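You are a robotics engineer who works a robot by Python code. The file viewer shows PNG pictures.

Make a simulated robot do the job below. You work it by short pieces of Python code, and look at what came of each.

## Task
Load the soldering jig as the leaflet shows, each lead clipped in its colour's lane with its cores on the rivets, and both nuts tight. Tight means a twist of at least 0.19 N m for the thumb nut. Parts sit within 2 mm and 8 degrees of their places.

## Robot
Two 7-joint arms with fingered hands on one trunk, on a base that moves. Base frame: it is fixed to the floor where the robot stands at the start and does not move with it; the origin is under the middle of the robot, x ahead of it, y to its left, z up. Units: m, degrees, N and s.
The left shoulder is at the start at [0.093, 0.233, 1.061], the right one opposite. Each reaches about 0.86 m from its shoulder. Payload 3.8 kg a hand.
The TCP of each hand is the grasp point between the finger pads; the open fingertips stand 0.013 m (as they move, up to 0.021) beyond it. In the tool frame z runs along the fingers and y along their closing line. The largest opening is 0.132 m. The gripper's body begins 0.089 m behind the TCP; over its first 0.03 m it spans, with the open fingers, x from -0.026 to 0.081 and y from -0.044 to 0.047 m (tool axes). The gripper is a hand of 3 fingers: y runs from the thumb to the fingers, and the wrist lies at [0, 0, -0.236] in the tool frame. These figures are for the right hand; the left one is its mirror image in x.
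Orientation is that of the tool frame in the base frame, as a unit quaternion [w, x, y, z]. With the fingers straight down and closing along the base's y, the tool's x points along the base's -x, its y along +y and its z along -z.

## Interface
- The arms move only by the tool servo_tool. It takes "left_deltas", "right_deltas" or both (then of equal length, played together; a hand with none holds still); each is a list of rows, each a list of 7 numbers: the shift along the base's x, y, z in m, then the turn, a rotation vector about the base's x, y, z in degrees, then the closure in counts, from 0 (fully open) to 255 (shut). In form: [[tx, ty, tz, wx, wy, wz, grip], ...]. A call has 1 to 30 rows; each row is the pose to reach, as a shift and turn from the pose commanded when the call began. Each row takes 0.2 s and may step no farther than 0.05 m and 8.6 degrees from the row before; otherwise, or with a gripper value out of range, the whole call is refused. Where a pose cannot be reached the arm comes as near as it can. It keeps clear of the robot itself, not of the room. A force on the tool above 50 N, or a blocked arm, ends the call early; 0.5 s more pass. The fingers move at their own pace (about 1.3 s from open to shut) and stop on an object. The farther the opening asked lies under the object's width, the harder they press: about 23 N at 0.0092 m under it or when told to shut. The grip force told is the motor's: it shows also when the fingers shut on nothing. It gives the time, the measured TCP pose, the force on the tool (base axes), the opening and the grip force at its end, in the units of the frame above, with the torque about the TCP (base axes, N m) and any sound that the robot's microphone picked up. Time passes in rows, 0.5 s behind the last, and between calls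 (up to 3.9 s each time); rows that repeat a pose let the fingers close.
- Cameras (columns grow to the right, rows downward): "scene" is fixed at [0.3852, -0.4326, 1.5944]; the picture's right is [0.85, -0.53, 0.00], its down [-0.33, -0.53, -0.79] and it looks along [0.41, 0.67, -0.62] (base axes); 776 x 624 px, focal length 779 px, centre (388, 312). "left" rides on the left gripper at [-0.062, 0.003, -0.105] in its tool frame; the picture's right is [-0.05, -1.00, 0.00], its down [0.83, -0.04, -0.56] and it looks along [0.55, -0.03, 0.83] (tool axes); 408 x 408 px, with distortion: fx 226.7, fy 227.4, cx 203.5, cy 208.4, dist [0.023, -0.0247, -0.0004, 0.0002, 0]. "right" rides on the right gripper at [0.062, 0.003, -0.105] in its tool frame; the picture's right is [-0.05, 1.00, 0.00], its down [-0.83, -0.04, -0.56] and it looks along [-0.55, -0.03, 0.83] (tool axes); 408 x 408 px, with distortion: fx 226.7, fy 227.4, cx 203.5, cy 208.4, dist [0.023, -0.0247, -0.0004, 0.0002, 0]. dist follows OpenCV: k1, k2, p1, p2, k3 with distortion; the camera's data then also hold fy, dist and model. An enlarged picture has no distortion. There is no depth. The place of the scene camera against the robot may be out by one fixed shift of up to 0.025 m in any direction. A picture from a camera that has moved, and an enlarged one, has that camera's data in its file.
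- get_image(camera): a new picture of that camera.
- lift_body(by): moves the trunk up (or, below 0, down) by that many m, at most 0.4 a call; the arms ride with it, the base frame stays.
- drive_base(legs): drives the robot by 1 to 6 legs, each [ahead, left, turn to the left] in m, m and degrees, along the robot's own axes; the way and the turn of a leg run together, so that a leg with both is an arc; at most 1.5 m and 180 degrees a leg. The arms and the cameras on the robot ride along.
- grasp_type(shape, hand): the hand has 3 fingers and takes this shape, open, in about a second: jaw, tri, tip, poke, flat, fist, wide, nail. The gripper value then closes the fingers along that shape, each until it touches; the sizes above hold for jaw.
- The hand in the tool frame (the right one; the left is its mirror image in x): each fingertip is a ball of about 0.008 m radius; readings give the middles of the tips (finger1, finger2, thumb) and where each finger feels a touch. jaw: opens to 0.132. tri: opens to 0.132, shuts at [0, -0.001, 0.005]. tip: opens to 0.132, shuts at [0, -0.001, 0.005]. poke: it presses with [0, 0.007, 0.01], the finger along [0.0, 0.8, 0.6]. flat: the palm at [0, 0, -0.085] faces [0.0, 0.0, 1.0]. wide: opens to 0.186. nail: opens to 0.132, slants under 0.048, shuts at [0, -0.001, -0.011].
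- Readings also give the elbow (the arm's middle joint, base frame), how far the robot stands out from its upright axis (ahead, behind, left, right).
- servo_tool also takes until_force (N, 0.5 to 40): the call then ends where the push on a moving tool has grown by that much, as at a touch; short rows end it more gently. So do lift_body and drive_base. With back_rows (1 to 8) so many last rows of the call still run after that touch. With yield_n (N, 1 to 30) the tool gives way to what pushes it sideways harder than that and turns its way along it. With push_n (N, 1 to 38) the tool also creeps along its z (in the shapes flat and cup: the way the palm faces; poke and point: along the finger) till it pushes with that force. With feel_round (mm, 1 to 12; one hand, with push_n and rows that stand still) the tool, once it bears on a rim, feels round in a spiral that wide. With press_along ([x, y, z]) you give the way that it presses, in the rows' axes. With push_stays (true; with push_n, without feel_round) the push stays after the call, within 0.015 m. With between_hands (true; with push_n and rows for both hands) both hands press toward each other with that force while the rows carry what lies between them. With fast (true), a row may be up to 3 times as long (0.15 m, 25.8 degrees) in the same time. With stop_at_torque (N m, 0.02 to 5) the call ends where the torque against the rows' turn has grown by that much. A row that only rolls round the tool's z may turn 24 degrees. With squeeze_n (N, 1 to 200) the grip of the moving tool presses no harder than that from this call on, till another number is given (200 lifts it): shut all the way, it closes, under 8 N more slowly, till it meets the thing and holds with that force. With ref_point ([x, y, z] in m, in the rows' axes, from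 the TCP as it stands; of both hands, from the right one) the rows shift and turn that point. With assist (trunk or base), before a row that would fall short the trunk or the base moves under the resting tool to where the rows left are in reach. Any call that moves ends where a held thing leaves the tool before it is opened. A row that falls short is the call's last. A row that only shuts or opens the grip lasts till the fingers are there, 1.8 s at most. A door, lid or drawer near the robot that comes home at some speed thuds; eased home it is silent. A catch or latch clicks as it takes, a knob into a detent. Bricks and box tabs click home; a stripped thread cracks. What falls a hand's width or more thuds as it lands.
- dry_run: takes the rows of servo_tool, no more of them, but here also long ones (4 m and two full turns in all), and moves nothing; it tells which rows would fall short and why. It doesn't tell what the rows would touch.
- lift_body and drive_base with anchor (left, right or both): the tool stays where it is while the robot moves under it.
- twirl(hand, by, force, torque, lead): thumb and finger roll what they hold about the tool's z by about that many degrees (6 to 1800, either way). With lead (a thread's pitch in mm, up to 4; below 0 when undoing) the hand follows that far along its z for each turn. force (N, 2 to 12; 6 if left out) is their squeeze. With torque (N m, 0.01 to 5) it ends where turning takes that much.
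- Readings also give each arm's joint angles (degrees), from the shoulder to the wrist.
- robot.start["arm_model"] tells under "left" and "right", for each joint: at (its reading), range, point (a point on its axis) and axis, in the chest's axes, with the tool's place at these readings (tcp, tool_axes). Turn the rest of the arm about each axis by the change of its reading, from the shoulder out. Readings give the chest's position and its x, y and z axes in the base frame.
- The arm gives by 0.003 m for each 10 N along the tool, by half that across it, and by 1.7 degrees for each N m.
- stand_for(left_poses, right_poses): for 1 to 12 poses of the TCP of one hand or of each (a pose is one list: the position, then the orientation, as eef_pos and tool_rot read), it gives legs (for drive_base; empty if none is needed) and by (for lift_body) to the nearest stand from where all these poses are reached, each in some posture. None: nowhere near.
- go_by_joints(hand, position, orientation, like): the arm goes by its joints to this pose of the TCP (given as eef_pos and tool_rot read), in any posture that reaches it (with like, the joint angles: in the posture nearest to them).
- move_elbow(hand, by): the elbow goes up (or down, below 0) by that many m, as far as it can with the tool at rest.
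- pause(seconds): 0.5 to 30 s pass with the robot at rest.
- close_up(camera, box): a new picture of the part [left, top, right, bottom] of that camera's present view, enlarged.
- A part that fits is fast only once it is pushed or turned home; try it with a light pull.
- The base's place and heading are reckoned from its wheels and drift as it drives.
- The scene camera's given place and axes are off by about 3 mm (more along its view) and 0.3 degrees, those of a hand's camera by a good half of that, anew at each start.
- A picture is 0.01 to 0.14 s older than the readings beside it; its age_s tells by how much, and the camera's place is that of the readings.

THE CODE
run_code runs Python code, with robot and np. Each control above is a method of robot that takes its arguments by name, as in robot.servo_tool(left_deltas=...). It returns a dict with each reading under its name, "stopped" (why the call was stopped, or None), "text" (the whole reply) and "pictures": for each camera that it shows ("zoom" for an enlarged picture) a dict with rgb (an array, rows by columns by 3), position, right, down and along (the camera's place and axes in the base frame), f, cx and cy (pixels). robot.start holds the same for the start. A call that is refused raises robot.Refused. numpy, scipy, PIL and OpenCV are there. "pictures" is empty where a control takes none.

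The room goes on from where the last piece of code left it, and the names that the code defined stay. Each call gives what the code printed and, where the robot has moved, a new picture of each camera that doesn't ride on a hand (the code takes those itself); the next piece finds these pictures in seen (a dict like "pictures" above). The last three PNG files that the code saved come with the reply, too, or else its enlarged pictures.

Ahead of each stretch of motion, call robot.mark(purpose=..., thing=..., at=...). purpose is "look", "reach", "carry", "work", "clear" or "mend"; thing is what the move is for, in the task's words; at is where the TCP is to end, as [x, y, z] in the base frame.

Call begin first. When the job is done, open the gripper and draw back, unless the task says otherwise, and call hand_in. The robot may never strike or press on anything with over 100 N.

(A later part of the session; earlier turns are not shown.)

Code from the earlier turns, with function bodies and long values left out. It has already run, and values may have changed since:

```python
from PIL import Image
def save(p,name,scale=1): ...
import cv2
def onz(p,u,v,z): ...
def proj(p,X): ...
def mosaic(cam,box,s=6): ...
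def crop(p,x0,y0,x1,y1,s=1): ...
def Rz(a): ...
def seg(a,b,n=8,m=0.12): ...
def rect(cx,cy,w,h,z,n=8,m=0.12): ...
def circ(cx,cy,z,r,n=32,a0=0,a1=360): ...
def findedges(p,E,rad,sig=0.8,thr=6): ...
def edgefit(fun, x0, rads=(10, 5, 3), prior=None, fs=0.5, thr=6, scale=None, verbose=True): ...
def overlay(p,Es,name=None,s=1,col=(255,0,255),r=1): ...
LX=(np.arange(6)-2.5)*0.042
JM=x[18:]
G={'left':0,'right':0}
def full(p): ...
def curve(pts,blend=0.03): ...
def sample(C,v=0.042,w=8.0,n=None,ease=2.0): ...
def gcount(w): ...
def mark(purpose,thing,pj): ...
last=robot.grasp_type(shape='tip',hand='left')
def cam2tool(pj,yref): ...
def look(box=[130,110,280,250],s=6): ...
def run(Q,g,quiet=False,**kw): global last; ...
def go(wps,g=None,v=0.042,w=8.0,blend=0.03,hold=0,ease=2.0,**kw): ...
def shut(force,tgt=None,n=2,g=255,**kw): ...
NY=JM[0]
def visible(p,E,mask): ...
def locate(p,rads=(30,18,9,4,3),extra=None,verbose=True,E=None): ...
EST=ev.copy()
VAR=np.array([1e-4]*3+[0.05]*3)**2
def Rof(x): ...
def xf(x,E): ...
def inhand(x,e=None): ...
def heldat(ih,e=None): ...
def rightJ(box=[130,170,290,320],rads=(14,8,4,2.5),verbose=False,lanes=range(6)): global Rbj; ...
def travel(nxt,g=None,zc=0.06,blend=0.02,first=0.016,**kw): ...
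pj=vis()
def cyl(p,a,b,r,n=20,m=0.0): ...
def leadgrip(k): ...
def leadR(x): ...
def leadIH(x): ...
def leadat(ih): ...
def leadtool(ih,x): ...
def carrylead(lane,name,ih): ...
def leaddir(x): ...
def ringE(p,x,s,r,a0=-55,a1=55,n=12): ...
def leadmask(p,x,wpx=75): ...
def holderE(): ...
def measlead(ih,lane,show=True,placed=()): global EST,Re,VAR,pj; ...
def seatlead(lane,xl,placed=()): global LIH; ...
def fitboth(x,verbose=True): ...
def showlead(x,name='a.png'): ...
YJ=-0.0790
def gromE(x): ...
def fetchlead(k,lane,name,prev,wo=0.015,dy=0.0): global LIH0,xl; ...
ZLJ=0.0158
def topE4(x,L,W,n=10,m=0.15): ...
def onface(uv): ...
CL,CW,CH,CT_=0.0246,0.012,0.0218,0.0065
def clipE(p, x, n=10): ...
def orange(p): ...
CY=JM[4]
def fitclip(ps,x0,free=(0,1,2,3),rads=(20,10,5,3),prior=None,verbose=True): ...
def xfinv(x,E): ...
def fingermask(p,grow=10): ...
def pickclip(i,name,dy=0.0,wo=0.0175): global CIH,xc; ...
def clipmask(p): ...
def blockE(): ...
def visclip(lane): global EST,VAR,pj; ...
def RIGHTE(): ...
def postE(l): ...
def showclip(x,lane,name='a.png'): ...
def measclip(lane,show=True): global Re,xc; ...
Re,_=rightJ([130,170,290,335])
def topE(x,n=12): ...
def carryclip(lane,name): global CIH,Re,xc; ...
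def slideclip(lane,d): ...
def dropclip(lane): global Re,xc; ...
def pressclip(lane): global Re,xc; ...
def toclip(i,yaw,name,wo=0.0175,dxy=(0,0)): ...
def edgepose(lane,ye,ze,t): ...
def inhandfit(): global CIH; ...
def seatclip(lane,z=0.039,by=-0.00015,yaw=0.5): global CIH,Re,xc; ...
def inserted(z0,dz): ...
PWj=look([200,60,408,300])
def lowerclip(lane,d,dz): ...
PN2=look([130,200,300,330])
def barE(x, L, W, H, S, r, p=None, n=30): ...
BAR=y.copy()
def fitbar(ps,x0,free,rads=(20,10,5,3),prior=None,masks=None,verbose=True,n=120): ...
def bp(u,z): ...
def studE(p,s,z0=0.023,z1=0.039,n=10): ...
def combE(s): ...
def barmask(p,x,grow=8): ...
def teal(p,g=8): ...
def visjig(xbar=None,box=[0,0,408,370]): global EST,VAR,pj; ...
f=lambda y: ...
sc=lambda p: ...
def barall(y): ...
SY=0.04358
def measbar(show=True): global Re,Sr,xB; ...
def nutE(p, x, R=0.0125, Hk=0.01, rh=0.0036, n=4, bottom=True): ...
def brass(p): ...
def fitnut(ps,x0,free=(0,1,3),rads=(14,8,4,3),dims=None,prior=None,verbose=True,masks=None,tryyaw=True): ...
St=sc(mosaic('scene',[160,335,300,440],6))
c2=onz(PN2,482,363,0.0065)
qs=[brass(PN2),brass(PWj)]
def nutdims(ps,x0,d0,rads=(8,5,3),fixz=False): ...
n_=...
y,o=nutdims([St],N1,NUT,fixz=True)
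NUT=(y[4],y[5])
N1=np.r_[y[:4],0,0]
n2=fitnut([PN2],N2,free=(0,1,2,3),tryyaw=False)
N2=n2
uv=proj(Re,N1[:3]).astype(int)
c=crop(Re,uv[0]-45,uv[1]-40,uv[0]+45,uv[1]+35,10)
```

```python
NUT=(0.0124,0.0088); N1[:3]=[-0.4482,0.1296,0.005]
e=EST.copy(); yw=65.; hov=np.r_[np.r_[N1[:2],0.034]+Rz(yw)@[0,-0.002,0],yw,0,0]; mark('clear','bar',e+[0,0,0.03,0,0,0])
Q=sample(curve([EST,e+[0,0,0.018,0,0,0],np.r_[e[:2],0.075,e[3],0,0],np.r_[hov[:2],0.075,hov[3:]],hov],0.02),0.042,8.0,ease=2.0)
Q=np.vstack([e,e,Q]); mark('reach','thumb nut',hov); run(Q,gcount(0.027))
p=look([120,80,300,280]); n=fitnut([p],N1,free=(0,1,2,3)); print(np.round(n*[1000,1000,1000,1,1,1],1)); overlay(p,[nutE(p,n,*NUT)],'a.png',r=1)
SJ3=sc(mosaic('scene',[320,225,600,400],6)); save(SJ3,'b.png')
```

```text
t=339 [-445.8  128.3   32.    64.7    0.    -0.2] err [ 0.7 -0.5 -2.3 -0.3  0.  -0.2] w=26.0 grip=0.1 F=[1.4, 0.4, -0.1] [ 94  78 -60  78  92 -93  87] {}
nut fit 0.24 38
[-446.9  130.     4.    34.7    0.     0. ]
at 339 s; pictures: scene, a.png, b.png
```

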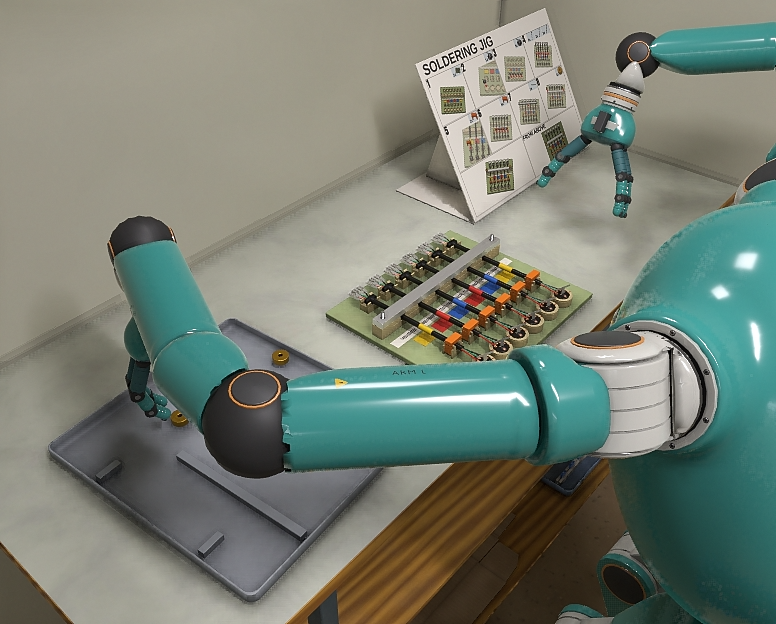

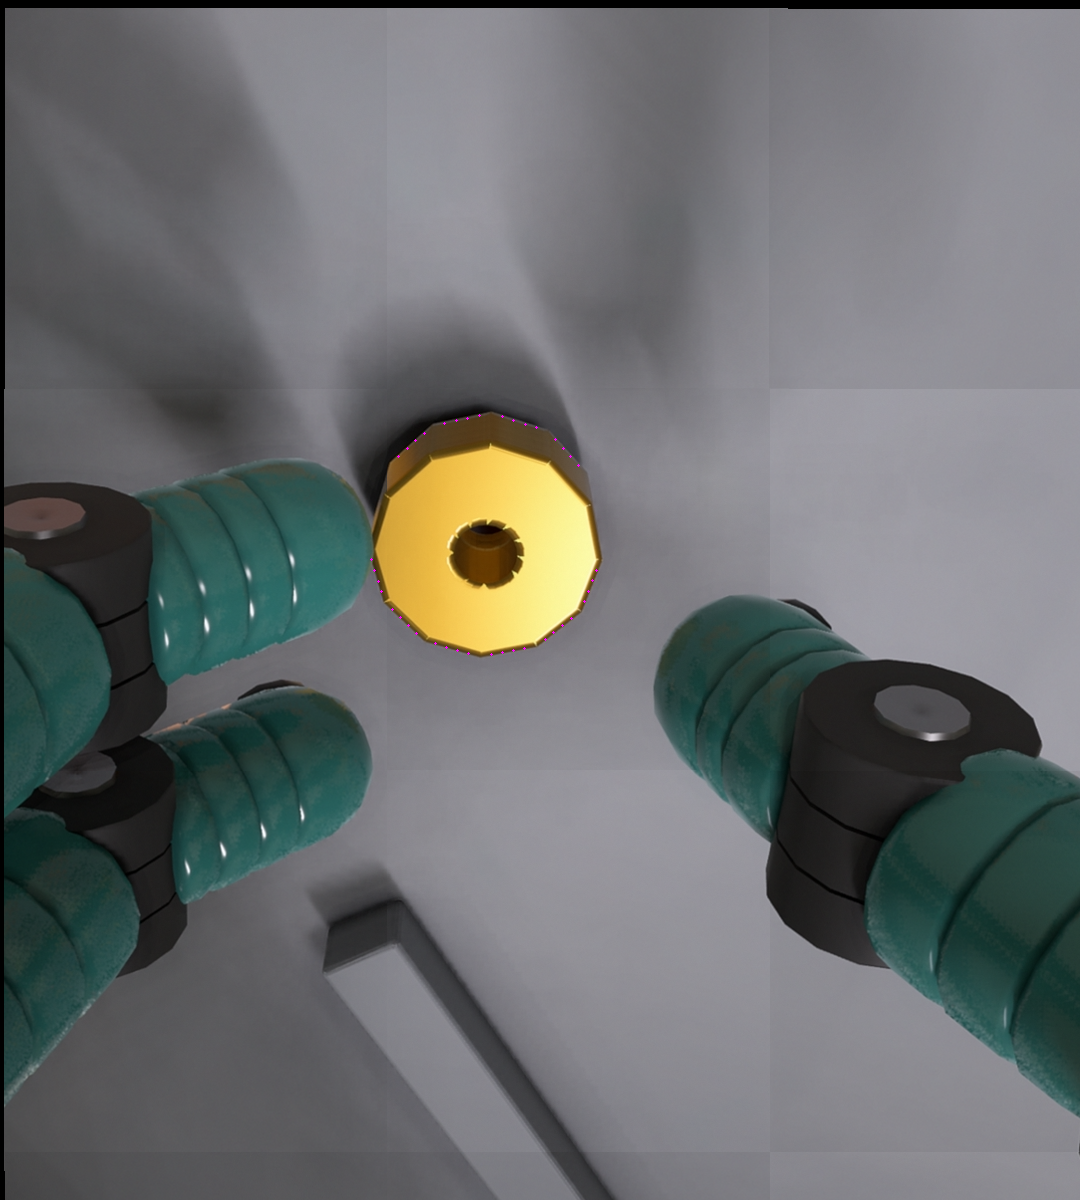

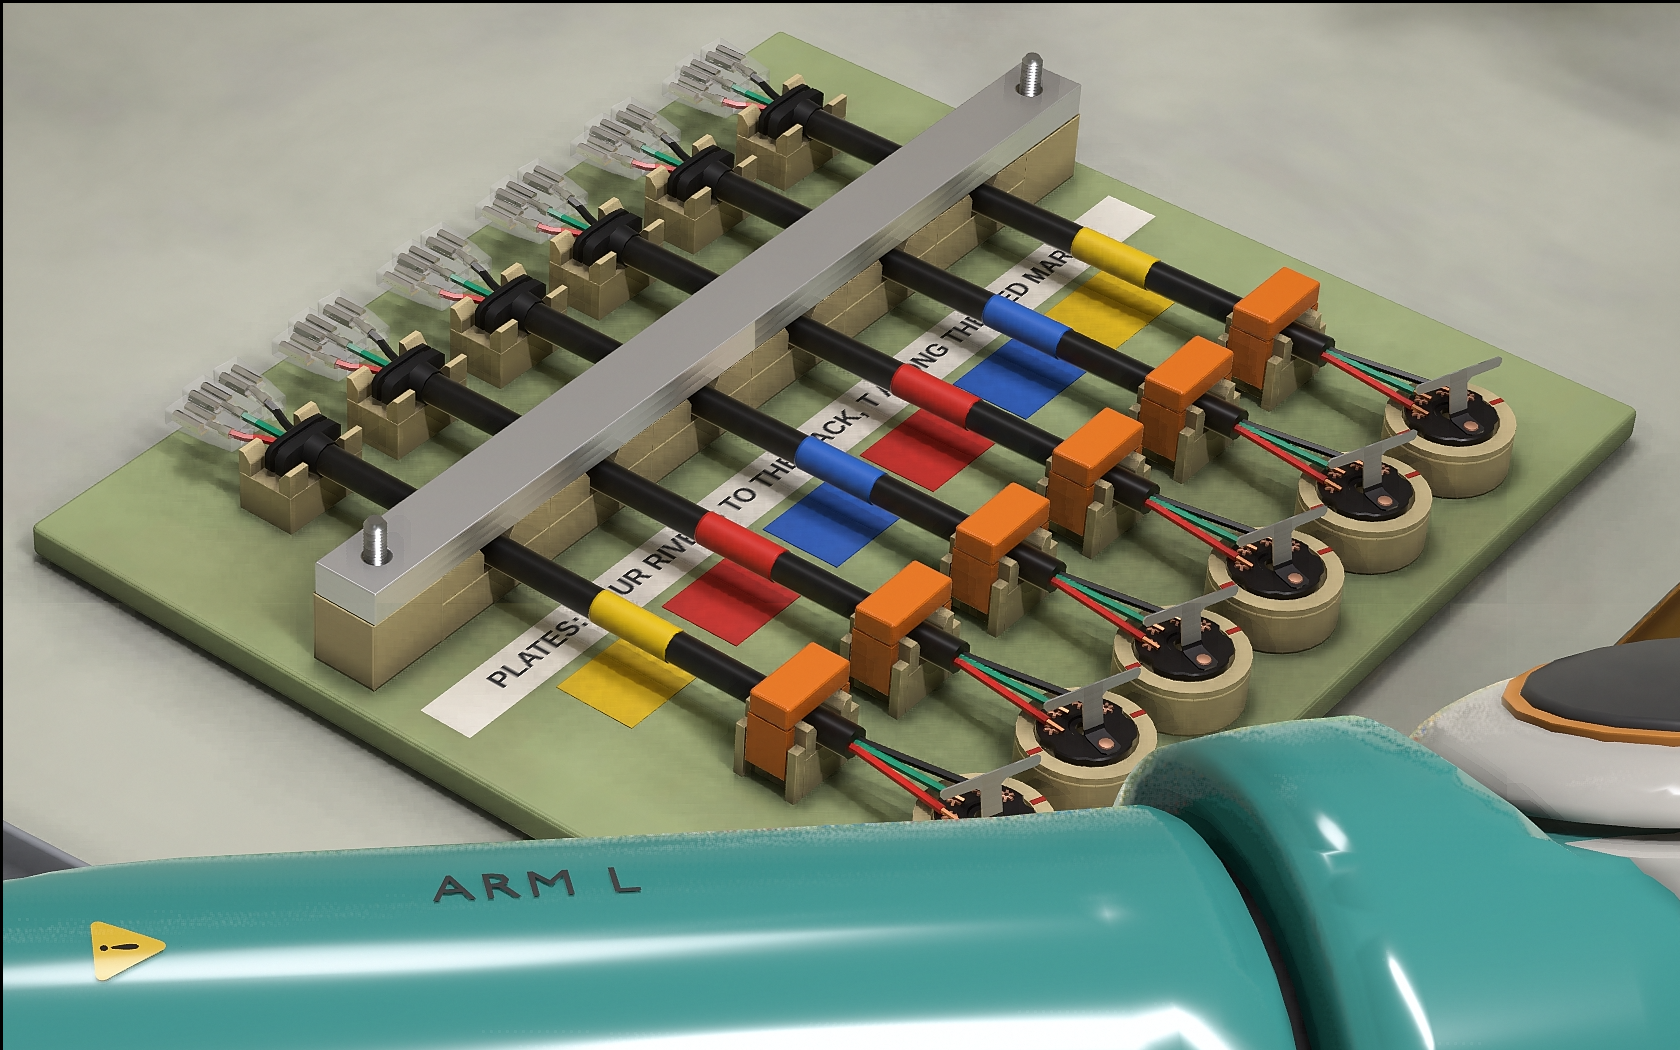

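```python
def picknut(n,yw,name,h=0.0025):
    global NIH,xn
    tgt=np.r_[n[:3]+Rz(yw)@[0,-0.002,h],yw,0,0]; mark('reach',name,tgt)
    go([tgt+[0,0,0.014,0,0,0],tgt],G['left'],v=0.010)
    if last['left_force'][2]>2.5: print('touch'); return False
    shut(14)
    p=look([120,110,300,280]); xn=fitnut([p],np.r_[EST[:3]+Rz(yw)@[0,0.002,-h],n[3],0,0],free=(0,1,2,3),tryyaw=False); NIH=inhand(xn); print('in hand',np.round(NIH[0]*1000,2)); overlay(p,[nutE(p,xn,*NUT)],'a.png',r=1)
    return True
picknut(n,65,'thumb nut')
Re,dx=rightJ([80,160,290,335]); uv=proj(Re,xn[:3]).astype(int); c=crop(Re,uv[0]-70,uv[1]-70,uv[0]+70,uv[1]+35,8); Image.fromarray(c['rgb']).rotate(180).save('b.png')
```

```text
t=340 [-445.3  129.     7.6   65.1   -0.1    0.1] err [-0.4 -0.3  2.3  0.1 -0.3  0.3] w=26.0 grip=0.1 F=[-0.7, 0.5, 0.4] [ 96  78 -66  78  93 -89  88] {}
t=341 [-445.4  128.9    8.    65.1   -0.2    0.2] err [-0.3 -0.2  1.1  0.1 -0.1  0.1] w=15.6 grip=14.4 F=[-0.8, -1.4, 0.2] [ 96  78 -66  78  93 -89  88] {'left_mean force': [-0.19, 0.01, 0.28], 'left_touch': [[-0.0091, 0.0111, 0.0047], [0.0069, 0.0105, 0.0053], [-0.0007, -0.0103, 0.0039]]}
nut fit 0.23 25
in hand [-0.54  1.43  2.73]
at 341 s; pictures: scene, a.png, b.png
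```

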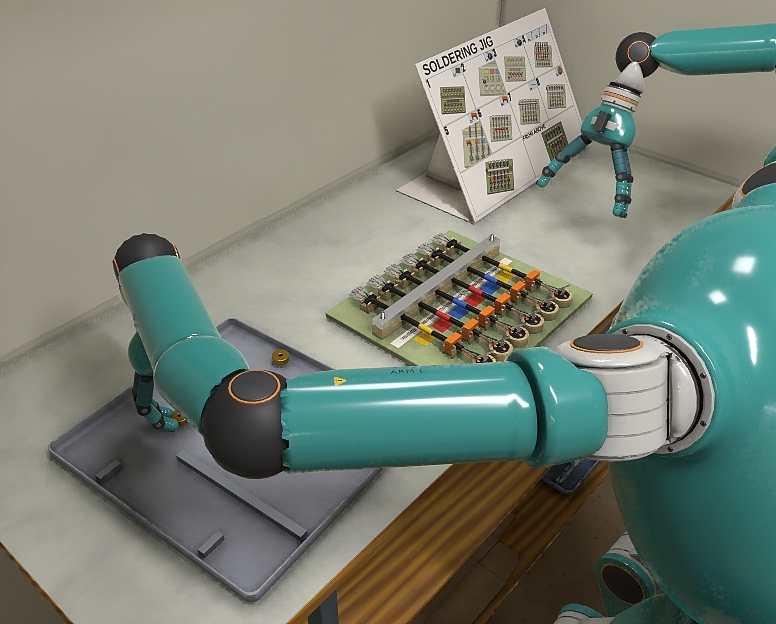

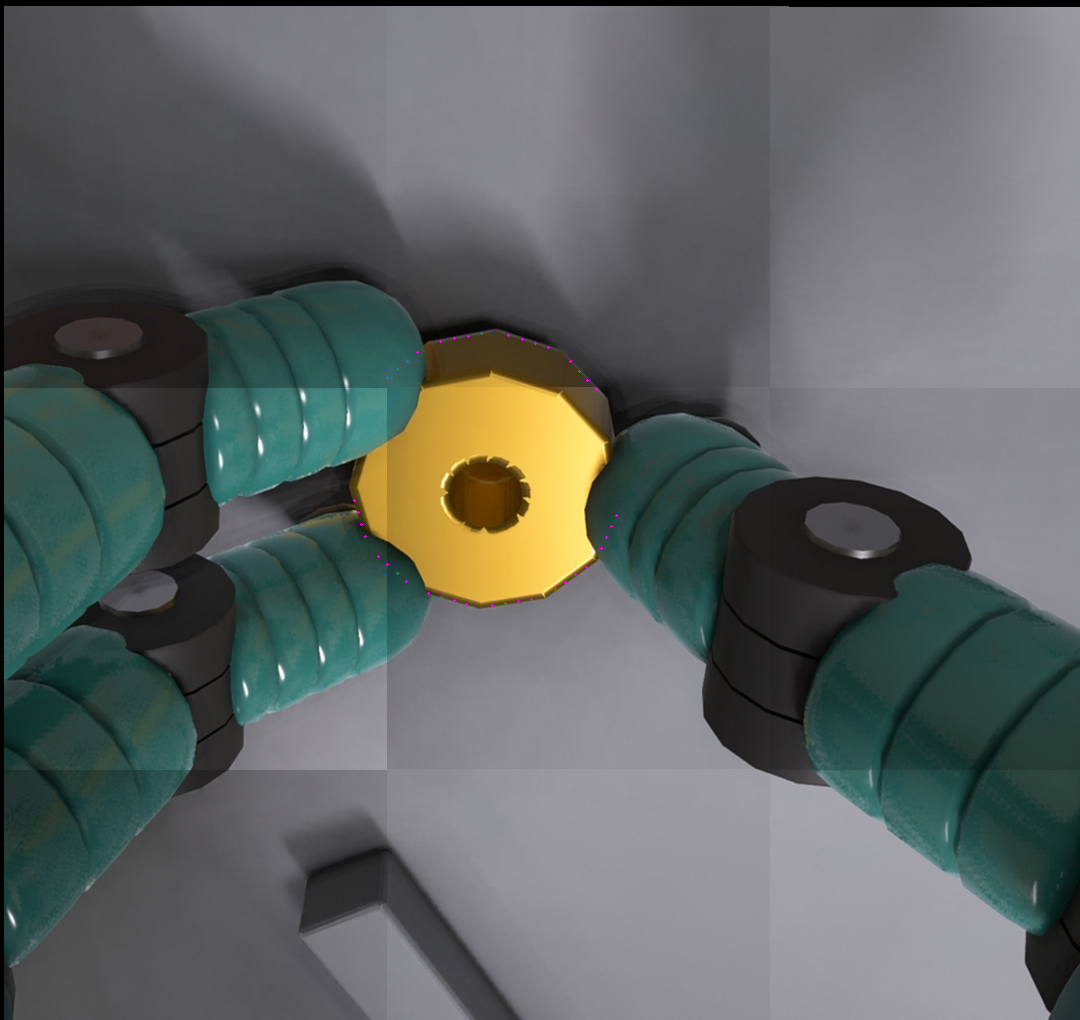

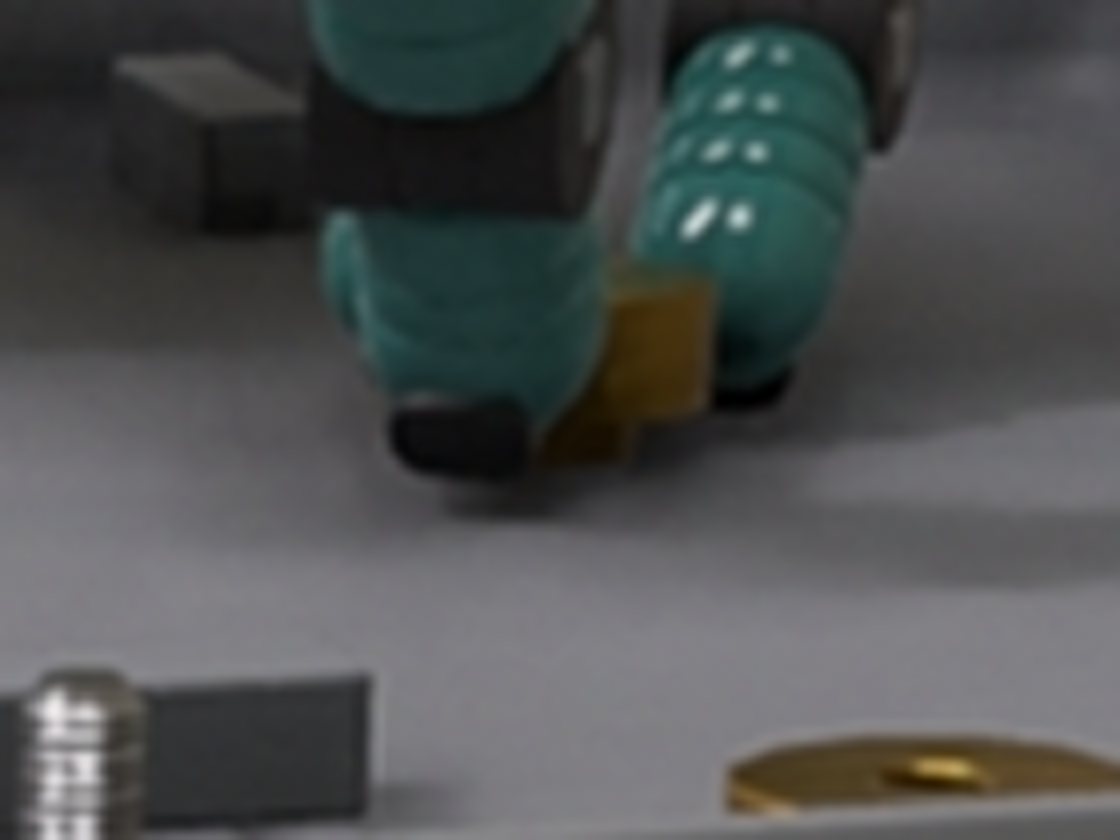

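```python
def stud(s): return np.array([s*0.14,SY,0.0413])
def measnut(s,held=True,x0=None,show=True,free=None):
    global xn,Re,pj,EST,VAR
    p=look([0,0,408,370]); m=barmask(p,np.array([0,SY,0.0304,0,0,0]),-1 if False else 0)
    m=cv2.erode(m.astype(np.uint8),np.ones((25,25),np.uint8))>0
    for l in range(6): m|=leadmask(p,np.array([LX[l],YJ,ZLJ,-90,0]))
    im=p['rgb'].astype(int); m|=cv2.dilate(((im[...,0]>im[...,2]*2+20)&(im[...,1]>im[...,2]*1.6)&(np.abs(np.arange(im.shape[1])-1224)<260)[None,:]&(np.abs(np.arange(im.shape[0])-1130)<260)[:,None]).astype(np.uint8),np.ones((21,21),np.uint8))>0
    pj=locate(p,(30,18,10,5,3),extra=m,E=JE(p)); ev=cam2tool(pj,EST[3]); print('vision diff',np.round((ev-EST)*[1000,1000,1000,1,1,1],2)); EST=ev; VAR=np.array([1e-4]*3+[0.05]*3)**2
    Re,dx=rightJ([80,160,290,335])
    x0=heldat(NIH) if x0 is None else x0
    xn=fitnut([pj,Re],x0,free=free or range(6),rads=(10,6,4,3),prior=[.003,.003,.003,10,3,3],tryyaw=not held)
    b=xf(xn,np.array([[0,0,-NH]]))[0]; print('nut top',np.round((xn[:3]-stud(s))*1000,2),np.round(xn[3:],1),'bottom',np.round((b-stud(s))*1000,2))
    if show:
        a=overlay(pj,[nutE(pj,xn,*NUT),visible(pj,JE(pj),m|fingermask(pj))],r=2); a.resize((a.width//2,a.height//2)).save('a.png'); shownut(s)
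    return b
def shownut(s,name='b.png'):
    X=stud(s)+[0,0,0.003]; uv=proj(Re,X).astype(int); hw=int(0.03*Re['f']/np.linalg.norm(X-Re['position'])); c=crop(Re,uv[0]-hw,uv[1]-hw,uv[0]+hw,uv[1]+hw,450/hw)
    overlay(c,[nutE(c,xn,*NUT),studE(c,s,0.031,0.039)],r=1).rotate(180).save(name)
def JE(p):
    return np.vstack([rect(x,-0.0115,0.032,0.024,0,12) for x in LX]+[rect(0,0.012,0.3,0.016,0,80,0.02)]+[circ(x,NY,JM[1],JM[2],48) for x in LX]+[barE(xBf,*BAR[4:7],0.28,BAR[7],p,n=80)])
xBf,_=fitbar([SJ3],np.array([0,SY,0.0304,0,0,0]),(0,1,2,3),(6,4,3),masks=[teal(SJ3)]); print('bar',np.round(xBf*[1000,1000,1000,1,1,1],2))
NH=0.013
h=heldat(NIH); hov=np.r_[stud(-1)+[0,0,NH+0.004]-(h[:3]-EST[:3]),EST[3],0,0]; mark('carry','thumb nut',hov)
travel(hov,zc=0.078); b=measnut(-1)
```

```text
edges 420 inliers 380 med 0.32
bar [ 0.74 43.99 29.83  0.15  0.    0.  ]
t=344 [-137.7   42.3   60.7   65.3    0.1    0.1] err [ 1.5 -0.2 -0.4  0.2  0.1  0.1] w=15.7 grip=14.2 F=[0.1, -0.1, -0.2] [109  53 -64 103  93 -97 140] {'left_touch': [[-0.0097, 0.0108, 0.0049], [0.0067, 0.0104, 0.0053], [-0.0017, -0.0095, 0.0039]]}
edges 144 inliers 119 med 0.31
vision diff [-0.72  0.79  1.05  0.03  0.19  0.38]
nut fit 0.33 34
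nut top [ 0.65  0.79 17.11] [34.7 -2.3  1.3] bottom [0.35 0.27 4.12]
at 344 s; pictures: scene, a.png, b.png
```

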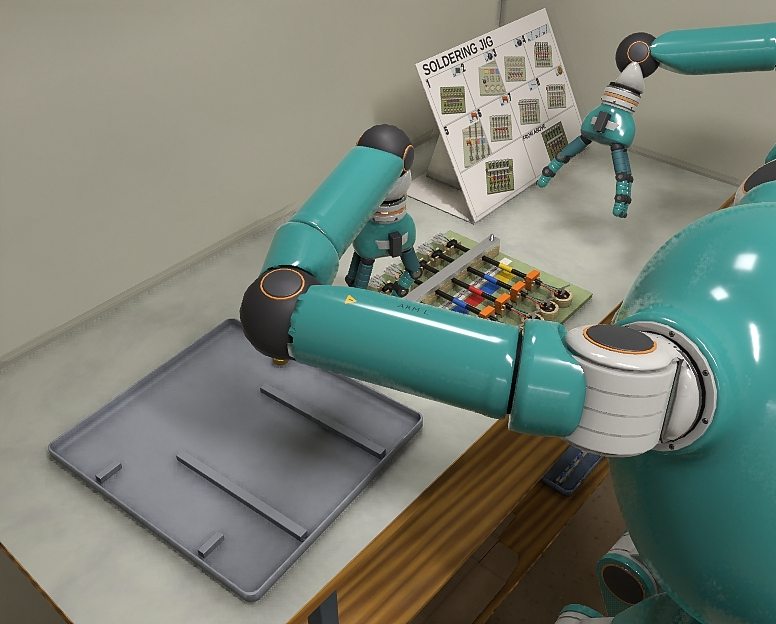

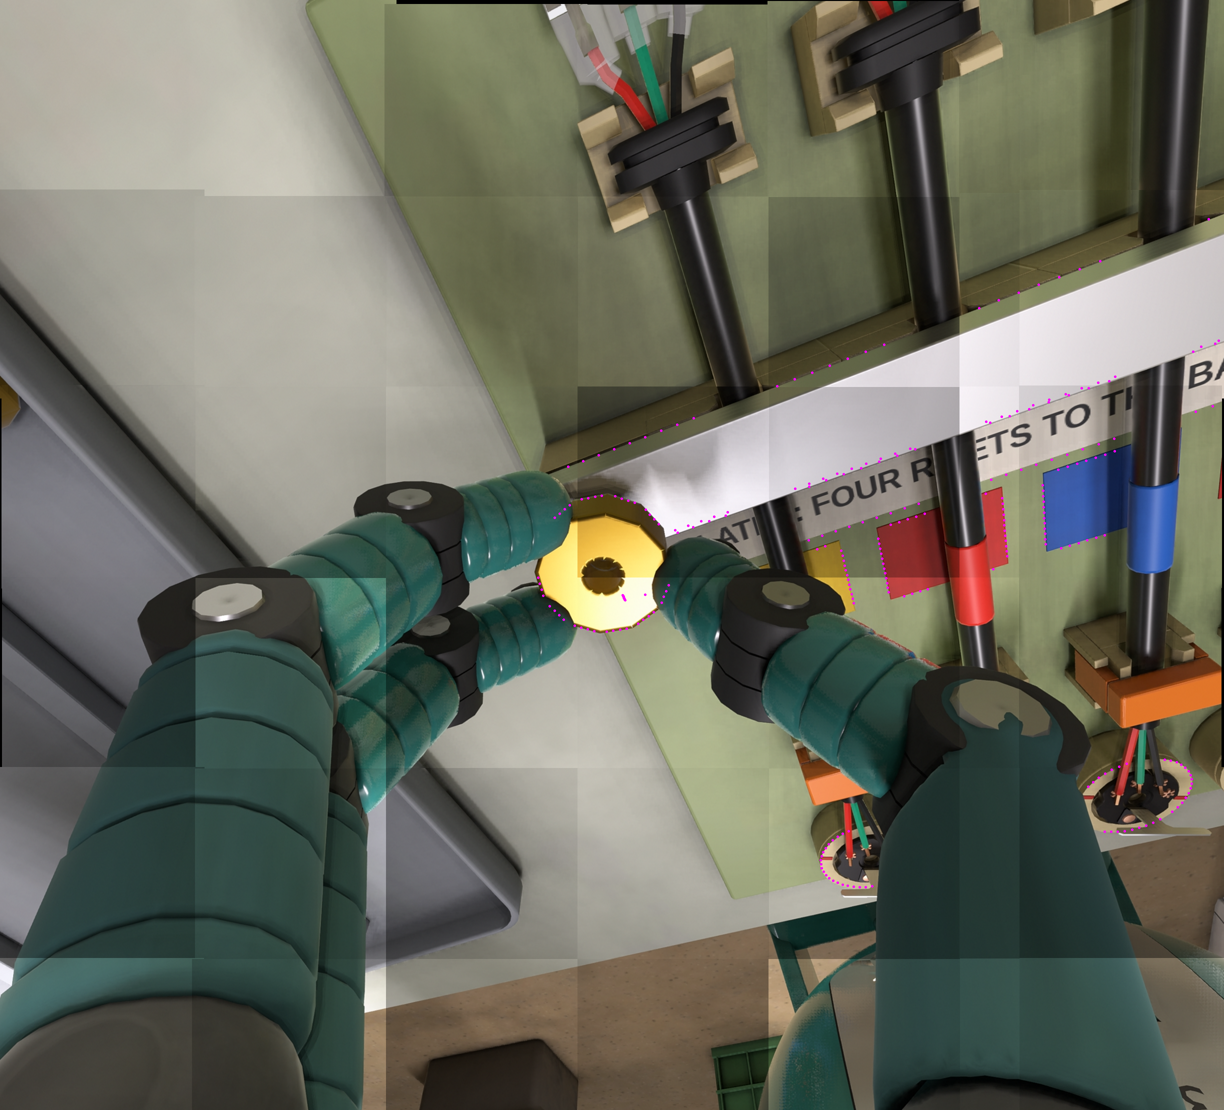

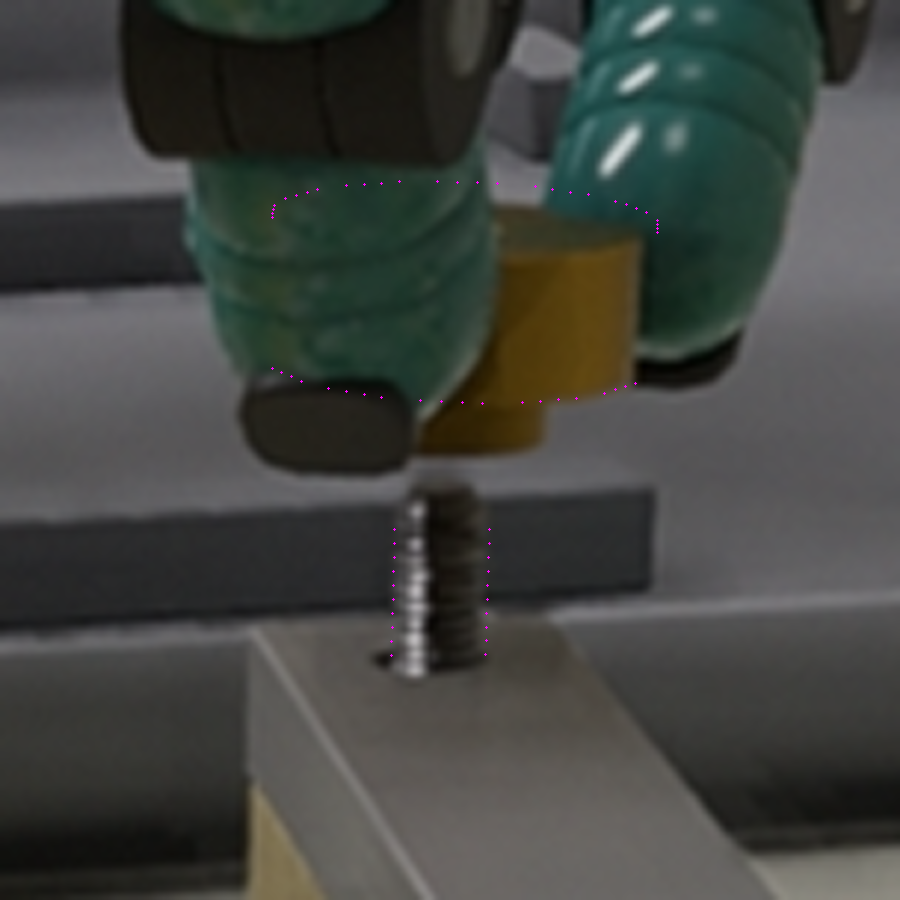

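```python
Re,dx=rightJ([80,160,290,335])
xBf,_=fitbar([SJ3,Re],np.array([-0.0003,SY,0.0304,0.1,0,0]),(0,1,3),(5,3,2),masks=[teal(SJ3),teal(Re)]); print('bar',np.round(xBf*[1000,1000,1000,1,1,1],2))
# board outline from the scene picture
C=np.array([onz(SJ3,*uv,0) for uv in [(36,525),(781,32),(1633,410)]]); print(np.round(C*1000,1))
def boardE(b): return np.vstack([seg((-b[0],-0.14,b[3]),(-b[0],b[1]-0.005,b[3]),60),seg((b[0],-0.14,b[3]),(b[0],b[1]-0.005,b[3]),60),seg((-b[0]+0.005,b[1],b[3]),(-0.125,b[1],b[3]),12),seg((0.125,b[1],b[3]),(b[0]-0.005,b[1],b[3]),12)])
def clipsE(z=0.0272): return np.vstack([rect(x,CY,CL-0.0006,CW-0.0006,z,8) for x in LX])
c=crop(pj,500,0,2448,1900,0.7); overlay(c,[boardE([abs(C[0,0]),C[0,1],0,0]),clipsE(),barE(xBf,*BAR[4:7],0.28,BAR[7],c,n=80)],'a.png',r=1)
```

```text
edges 766 inliers 760 med 0.32
bar [-0.01 43.47 30.4   0.13  0.    0.  ]
[[-159.8  143.     0. ]
 [ 157.3  142.8    0. ]
 [ 157.6 -143.7    0. ]]
at 344 s; pictures: a.png
```

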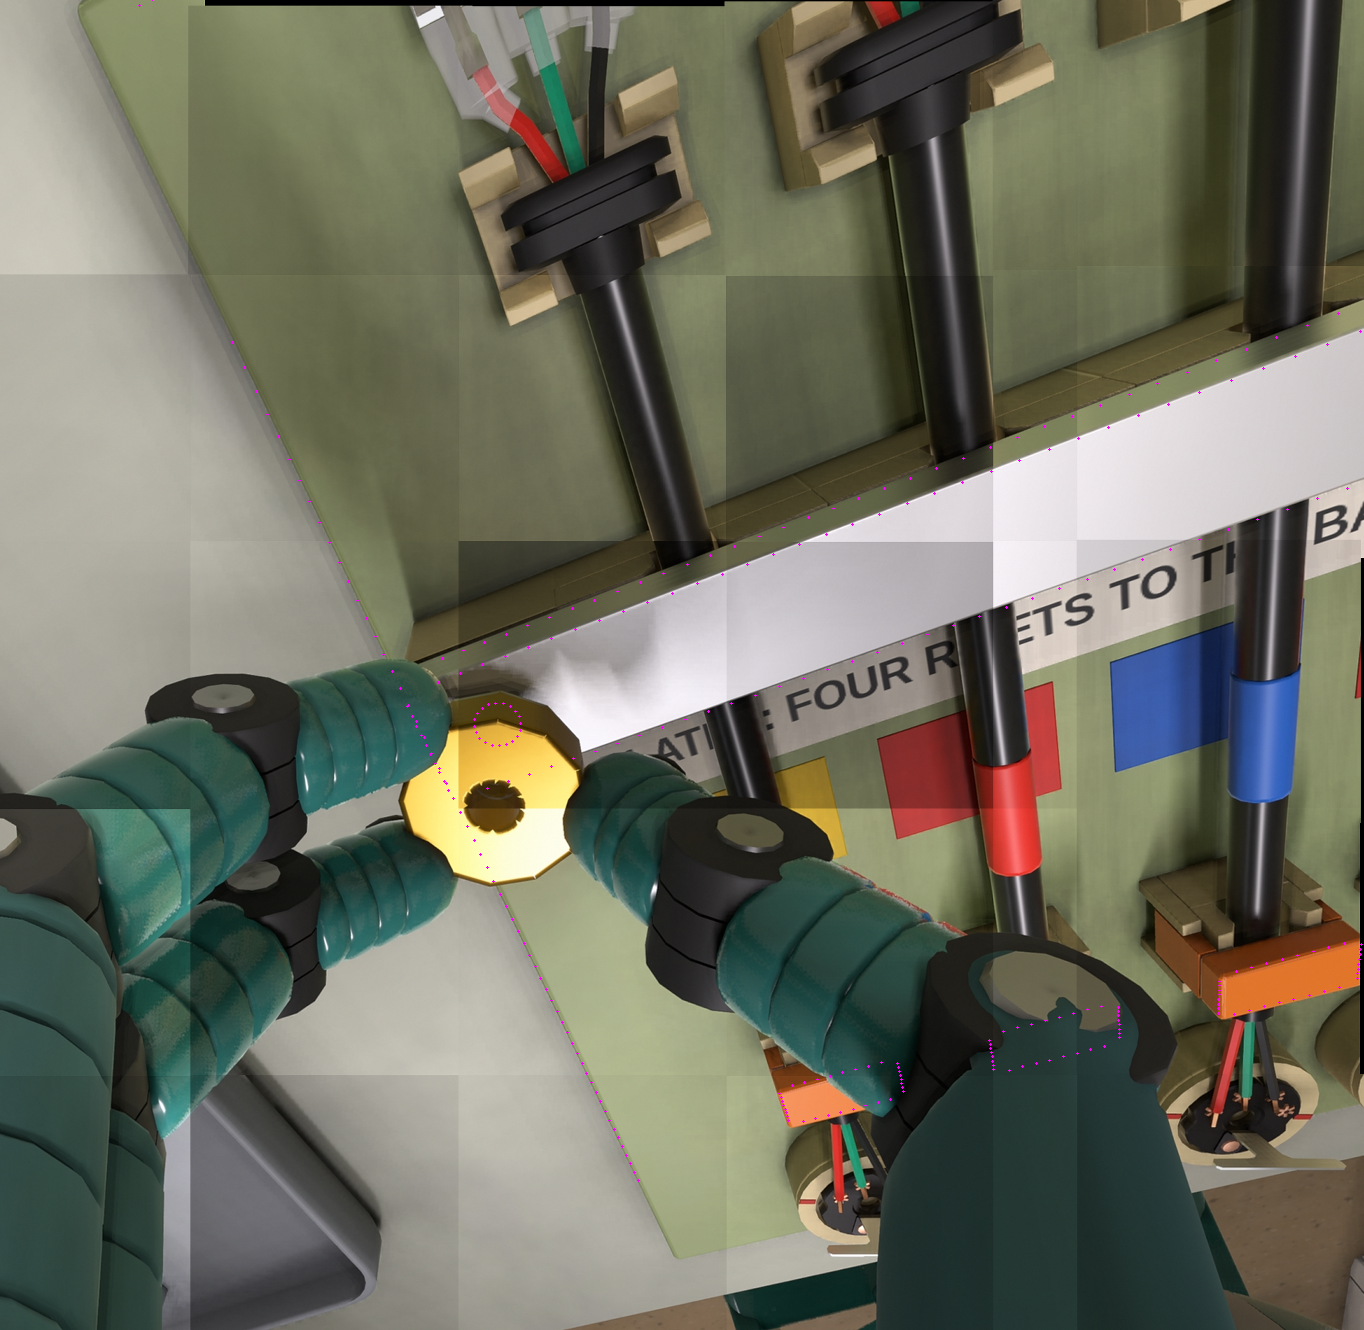

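```python
def JE(p):
    m=barmask(p,xBf,14)
    for l in range(6): m|=leadmask(p,np.array([LX[l],YJ,ZLJ,-90,0]))
    g=visible(p,np.vstack([rect(x,-0.0115,0.032,0.024,0,12) for x in LX]+[rect(0,0.012,0.3,0.016,0,80,0.02)]),m)
    return np.vstack([g]+[circ(x,NY,JM[1],JM[2],48) for x in LX]+[barE(xBf,*BAR[4:7],0.28,BAR[7],p,n=80)])
NH=0.0135; NUT=(0.0124,0.0093)
_nutE=nutE
def nutE(p,x,R=0.0124,Hk=0.0093,**k):
    E=_nutE(p,x,R,Hk,**k); x=full(x); v=np.array(p['position'])-x[:3]
    if v[2]/np.linalg.norm(v)<0.68:
        ax=lambda z:xf(x,np.array([[0,0,z]]))[0]; a=np.degrees(np.arctan2(v[1],v[0]))-x[3]
        E=np.vstack([E,cyl(p,ax(-0.001),ax(-Hk+0.001),R*0.988,8)])
        if v[2]/np.linalg.norm(v)<0.4: E=np.vstack([E,cyl(p,ax(-Hk-0.003),ax(-NH+0.0003),0.006,3),xf(x,circ(0,0,-NH,0.006,10,a-70,a+70))])
    return E
def measnut(s,held=True,x0=None,show=True,free=None):
    global xn,Re,pj,EST,VAR
    p=look([0,0,408,370]); m=np.zeros(p['rgb'].shape[:2],np.uint8)
    x0_=heldat(NIH) if x0 is None else x0
    uv=proj(p,x0_[:3]-[0,0,0.004]); cv2.circle(m,(int(uv[0]),int(uv[1])),185,1,-1); m=m>0
    E=JE(p); pj=locate(p,(30,18,10,5,3),extra=m,E=E); ev=cam2tool(pj,EST[3]); print('vision diff',np.round((ev-EST)*[1000,1000,1000,1,1,1],2)); EST=ev; VAR=np.array([1e-4]*3+[0.05]*3)**2
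    Re,dx=rightJ([80,160,290,335])
    x0=heldat(NIH) if x0 is None else x0
    xn=fitnut([pj,Re],x0,free=free or range(6),rads=(12,8,5,3),prior=[.003,.003,.003,10,2,2],tryyaw=not held)
    b=xf(xn,np.array([[0,0,-NH]]))[0]; print('nut top',np.round((xn[:3]-stud(s))*1000,2),np.round(xn[3:],1),'bottom',np.round((b-stud(s))*1000,2),'in hand',np.round(inhand(xn)[0]*1000,2))
    if show:
        a=overlay(pj,[nutE(pj,xn,*NUT),visible(pj,E,m|fingermask(pj))],r=2); a.resize((a.width//2,a.height//2)).save('a.png'); shownut(s)
    return b
EST=EST-np.array([-0.72,0.79,1.05,0.03,0.19,0.38])*[1e-3,1e-3,1e-3,1,1,1]
b=measnut(-1)
```

```text
edges 194 inliers 162 med 0.31
vision diff [-1.01 -0.23  0.41  0.15  0.32  0.11]
nut fit 0.8 51
nut top [-0.43 -0.99 15.71] [35.4  4.5 -4. ] bottom [0.51 0.06 2.29] in hand [0.28 1.72 4.09]
at 344 s; pictures: a.png, b.png
```

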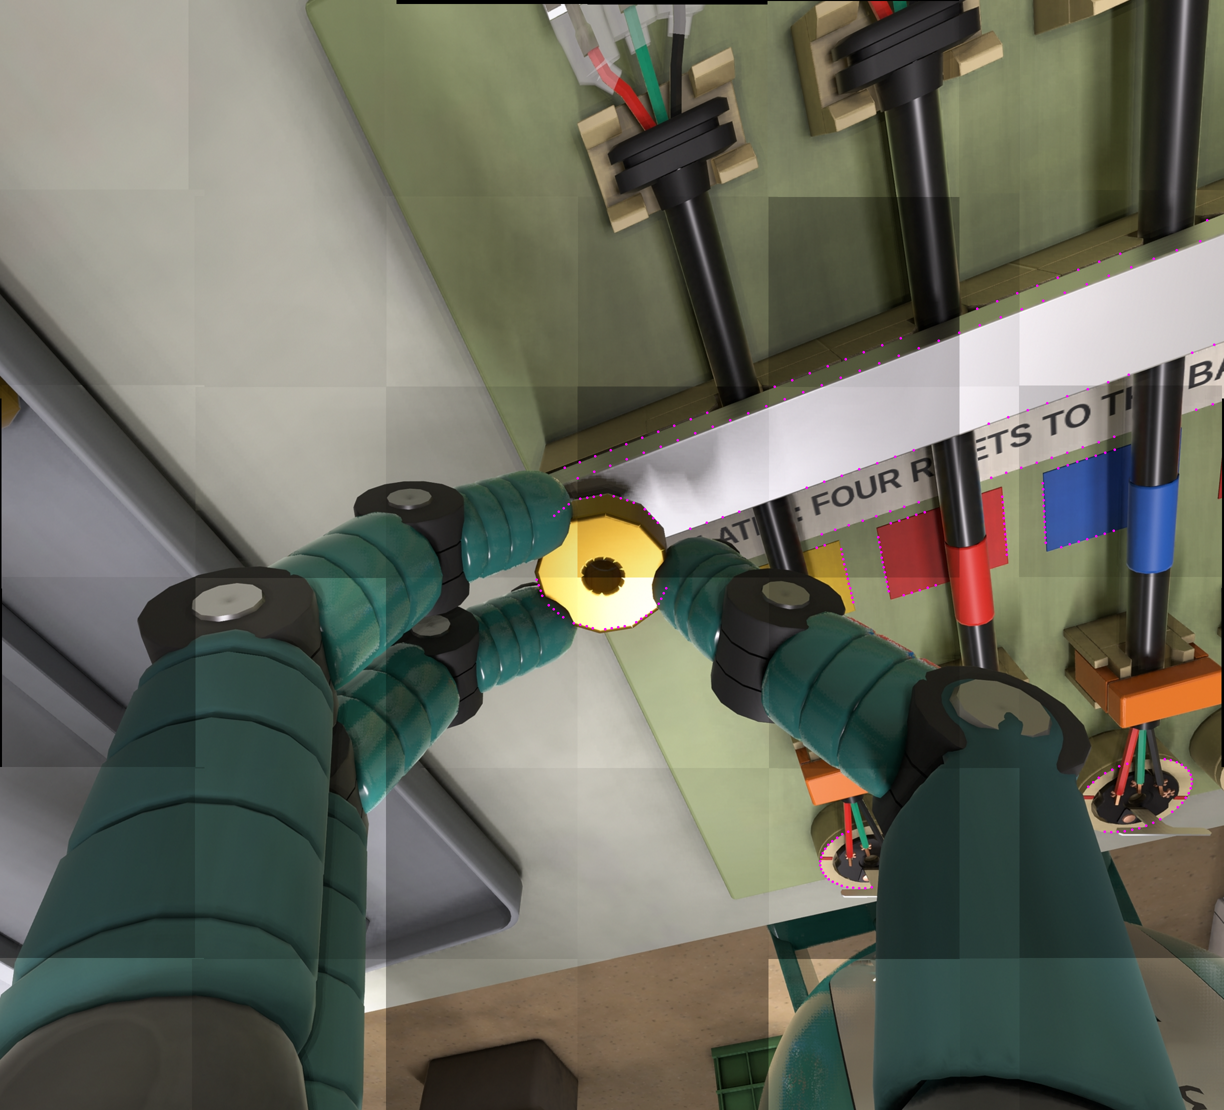

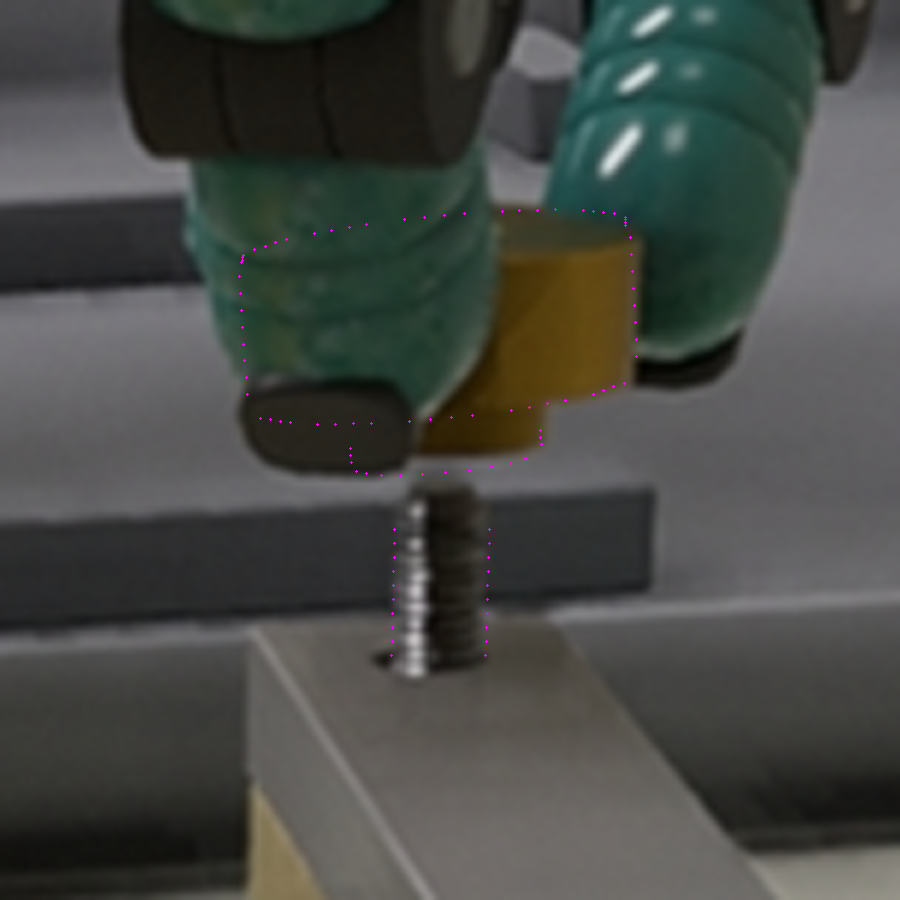

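```python
NH=0.0131; NUT=(0.0124,0.0088); RC=0.0065
def nutE(p,x,R=0.0124,Hk=0.0088,**k):
    E=_nutE(p,x,R,Hk,**k); x=full(x); v=np.array(p['position'])-x[:3]
    if v[2]/np.linalg.norm(v)<0.68:
        ax=lambda z:xf(x,np.array([[0,0,z]]))[0]; a=np.degrees(np.arctan2(v[1],v[0]))-x[3]
        E=np.vstack([E,cyl(p,ax(-0.001),ax(-Hk+0.001),R*0.988,8)])
        if v[2]/np.linalg.norm(v)<0.4: E=np.vstack([E,cyl(p,ax(-Hk-0.002),ax(-NH+0.0006),RC,4),xf(x,circ(0,0,-NH,RC,14,a-70,a+70))])
    return E
x0=np.r_[stud(-1)+[0,0,0.0161],35,0,0]
for free,pr in (((0,1,2,3),None),(range(6),[.003,.003,.003,10,0.7,0.7])):
    xn=fitnut([pj,Re],x0,free=free,rads=(6,4,3),prior=pr,tryyaw=False); b=xf(xn,np.array([[0,0,-NH]]))[0]; print('nut top',np.round((xn[:3]-stud(-1))*1000,2),np.round(xn[3:],1),'bottom',np.round((b-stud(-1))*1000,2),'in hand',np.round(inhand(xn)[0]*1000,2))
shownut(-1); uv=proj(pj,xn[:3]).astype(int); c=crop(pj,uv[0]-200,uv[1]-220,uv[0]+200,uv[1]+180,2.2); overlay(c,[nutE(c,xn,*NUT),xf(xn,circ(0,0,0,0.0035,24))],'a.png',r=1)
```

```text
nut fit 0.9 53
nut top [ 0.08  0.13 16.57] [34.9  0.   0. ] bottom [0.08 0.13 3.47] in hand [-0.96  1.72  3.24]
nut fit 0.79 56
nut top [-0.46 -0.61 15.51] [37.2  0.8 -4.8] bottom [ 0.63 -0.42  2.46] in hand [-0.05  1.9   4.3 ]
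at 344 s; pictures: b.png, a.png
```

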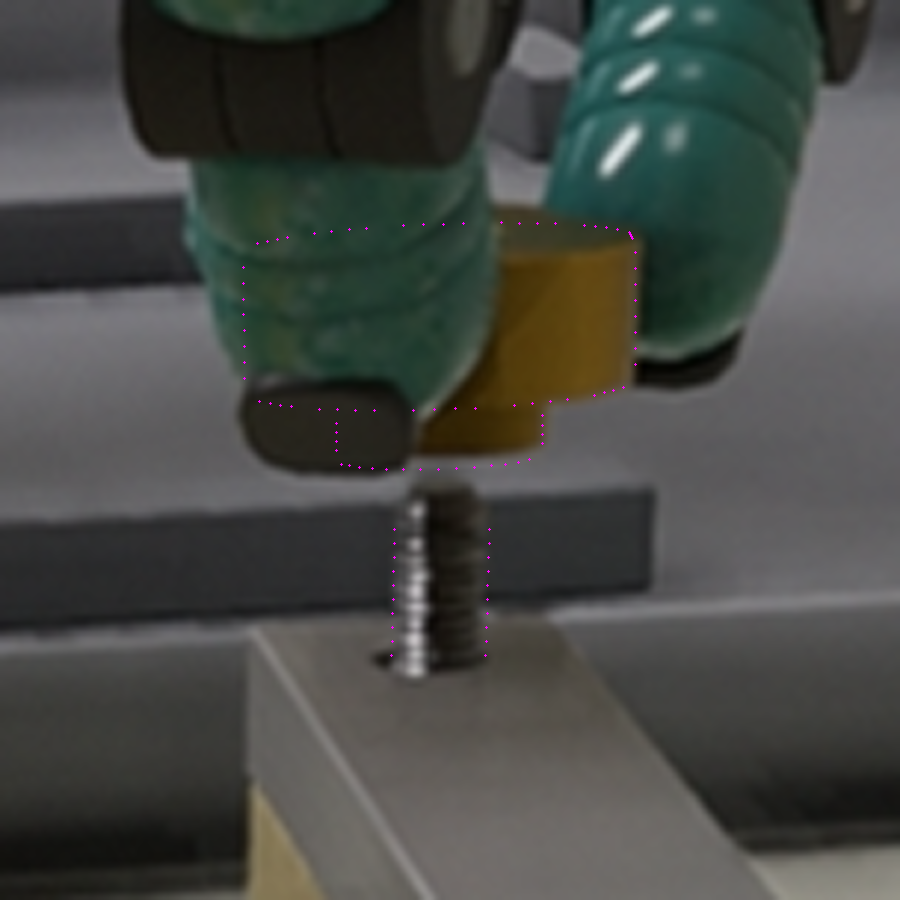

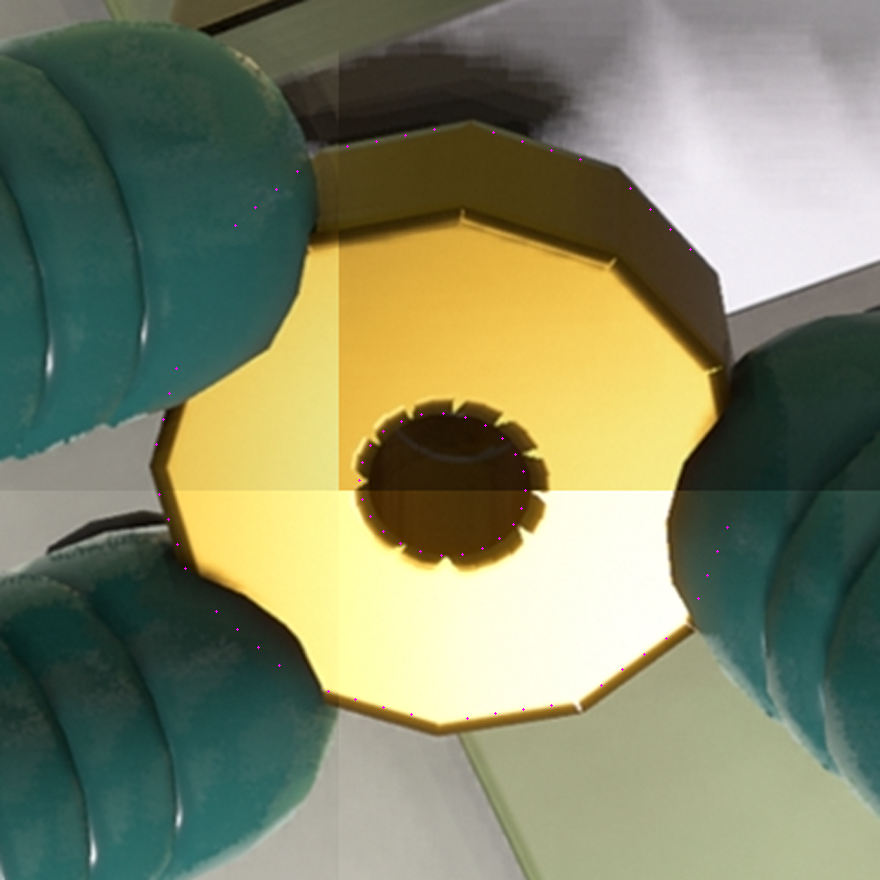

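```python
xn=np.r_[stud(-1)+[0.0001,0.0001,0.0164],35,0,0]; NIH=inhand(xn); z0=EST[2]
e=EST.copy(); e[4:]=0; b=e+[0,0,-0.007,0,0,0]; mark('carry','thumb nut',b)
run([e+(b-e)*s for s in (0.15,0.35,0.5,0.62,0.74,0.87,1)],G['left'],until_force=3)
def sidenut(s):
    global Re,xn
    Re,dx=rightJ([80,160,290,335]); 
    xn=fitnut([Re],np.r_[stud(s)[:2],EST[2]-0.0033,xn[3],0,0],free=(1,2),rads=(8,5,3),tryyaw=False,verbose=False); print('nut top',np.round((xn[:3]-stud(s))*1000,2),'TCP above',round((EST[2]-xn[2])*1000,2)); shownut(s)
sidenut(-1)
```

```text
t=346 [-138.    42.7   54.3   65.3   -0.2   -0.3] err [ 0.7  0.6  0.2 -0.2 -0.2 -0.3] w=15.7 grip=14.1 F=[0.1, -0.4, -0.1] [108  53 -64 103  93 -97 139] {'left_touch': [[-0.0089, 0.0114, 0.0055], [0.0072, 0.0103, 0.0047], [-0.0005, -0.0097, 0.0043]]}
nut top [0.   0.22 9.7 ] TCP above 3.26
at 346 s; pictures: scene, b.png
```

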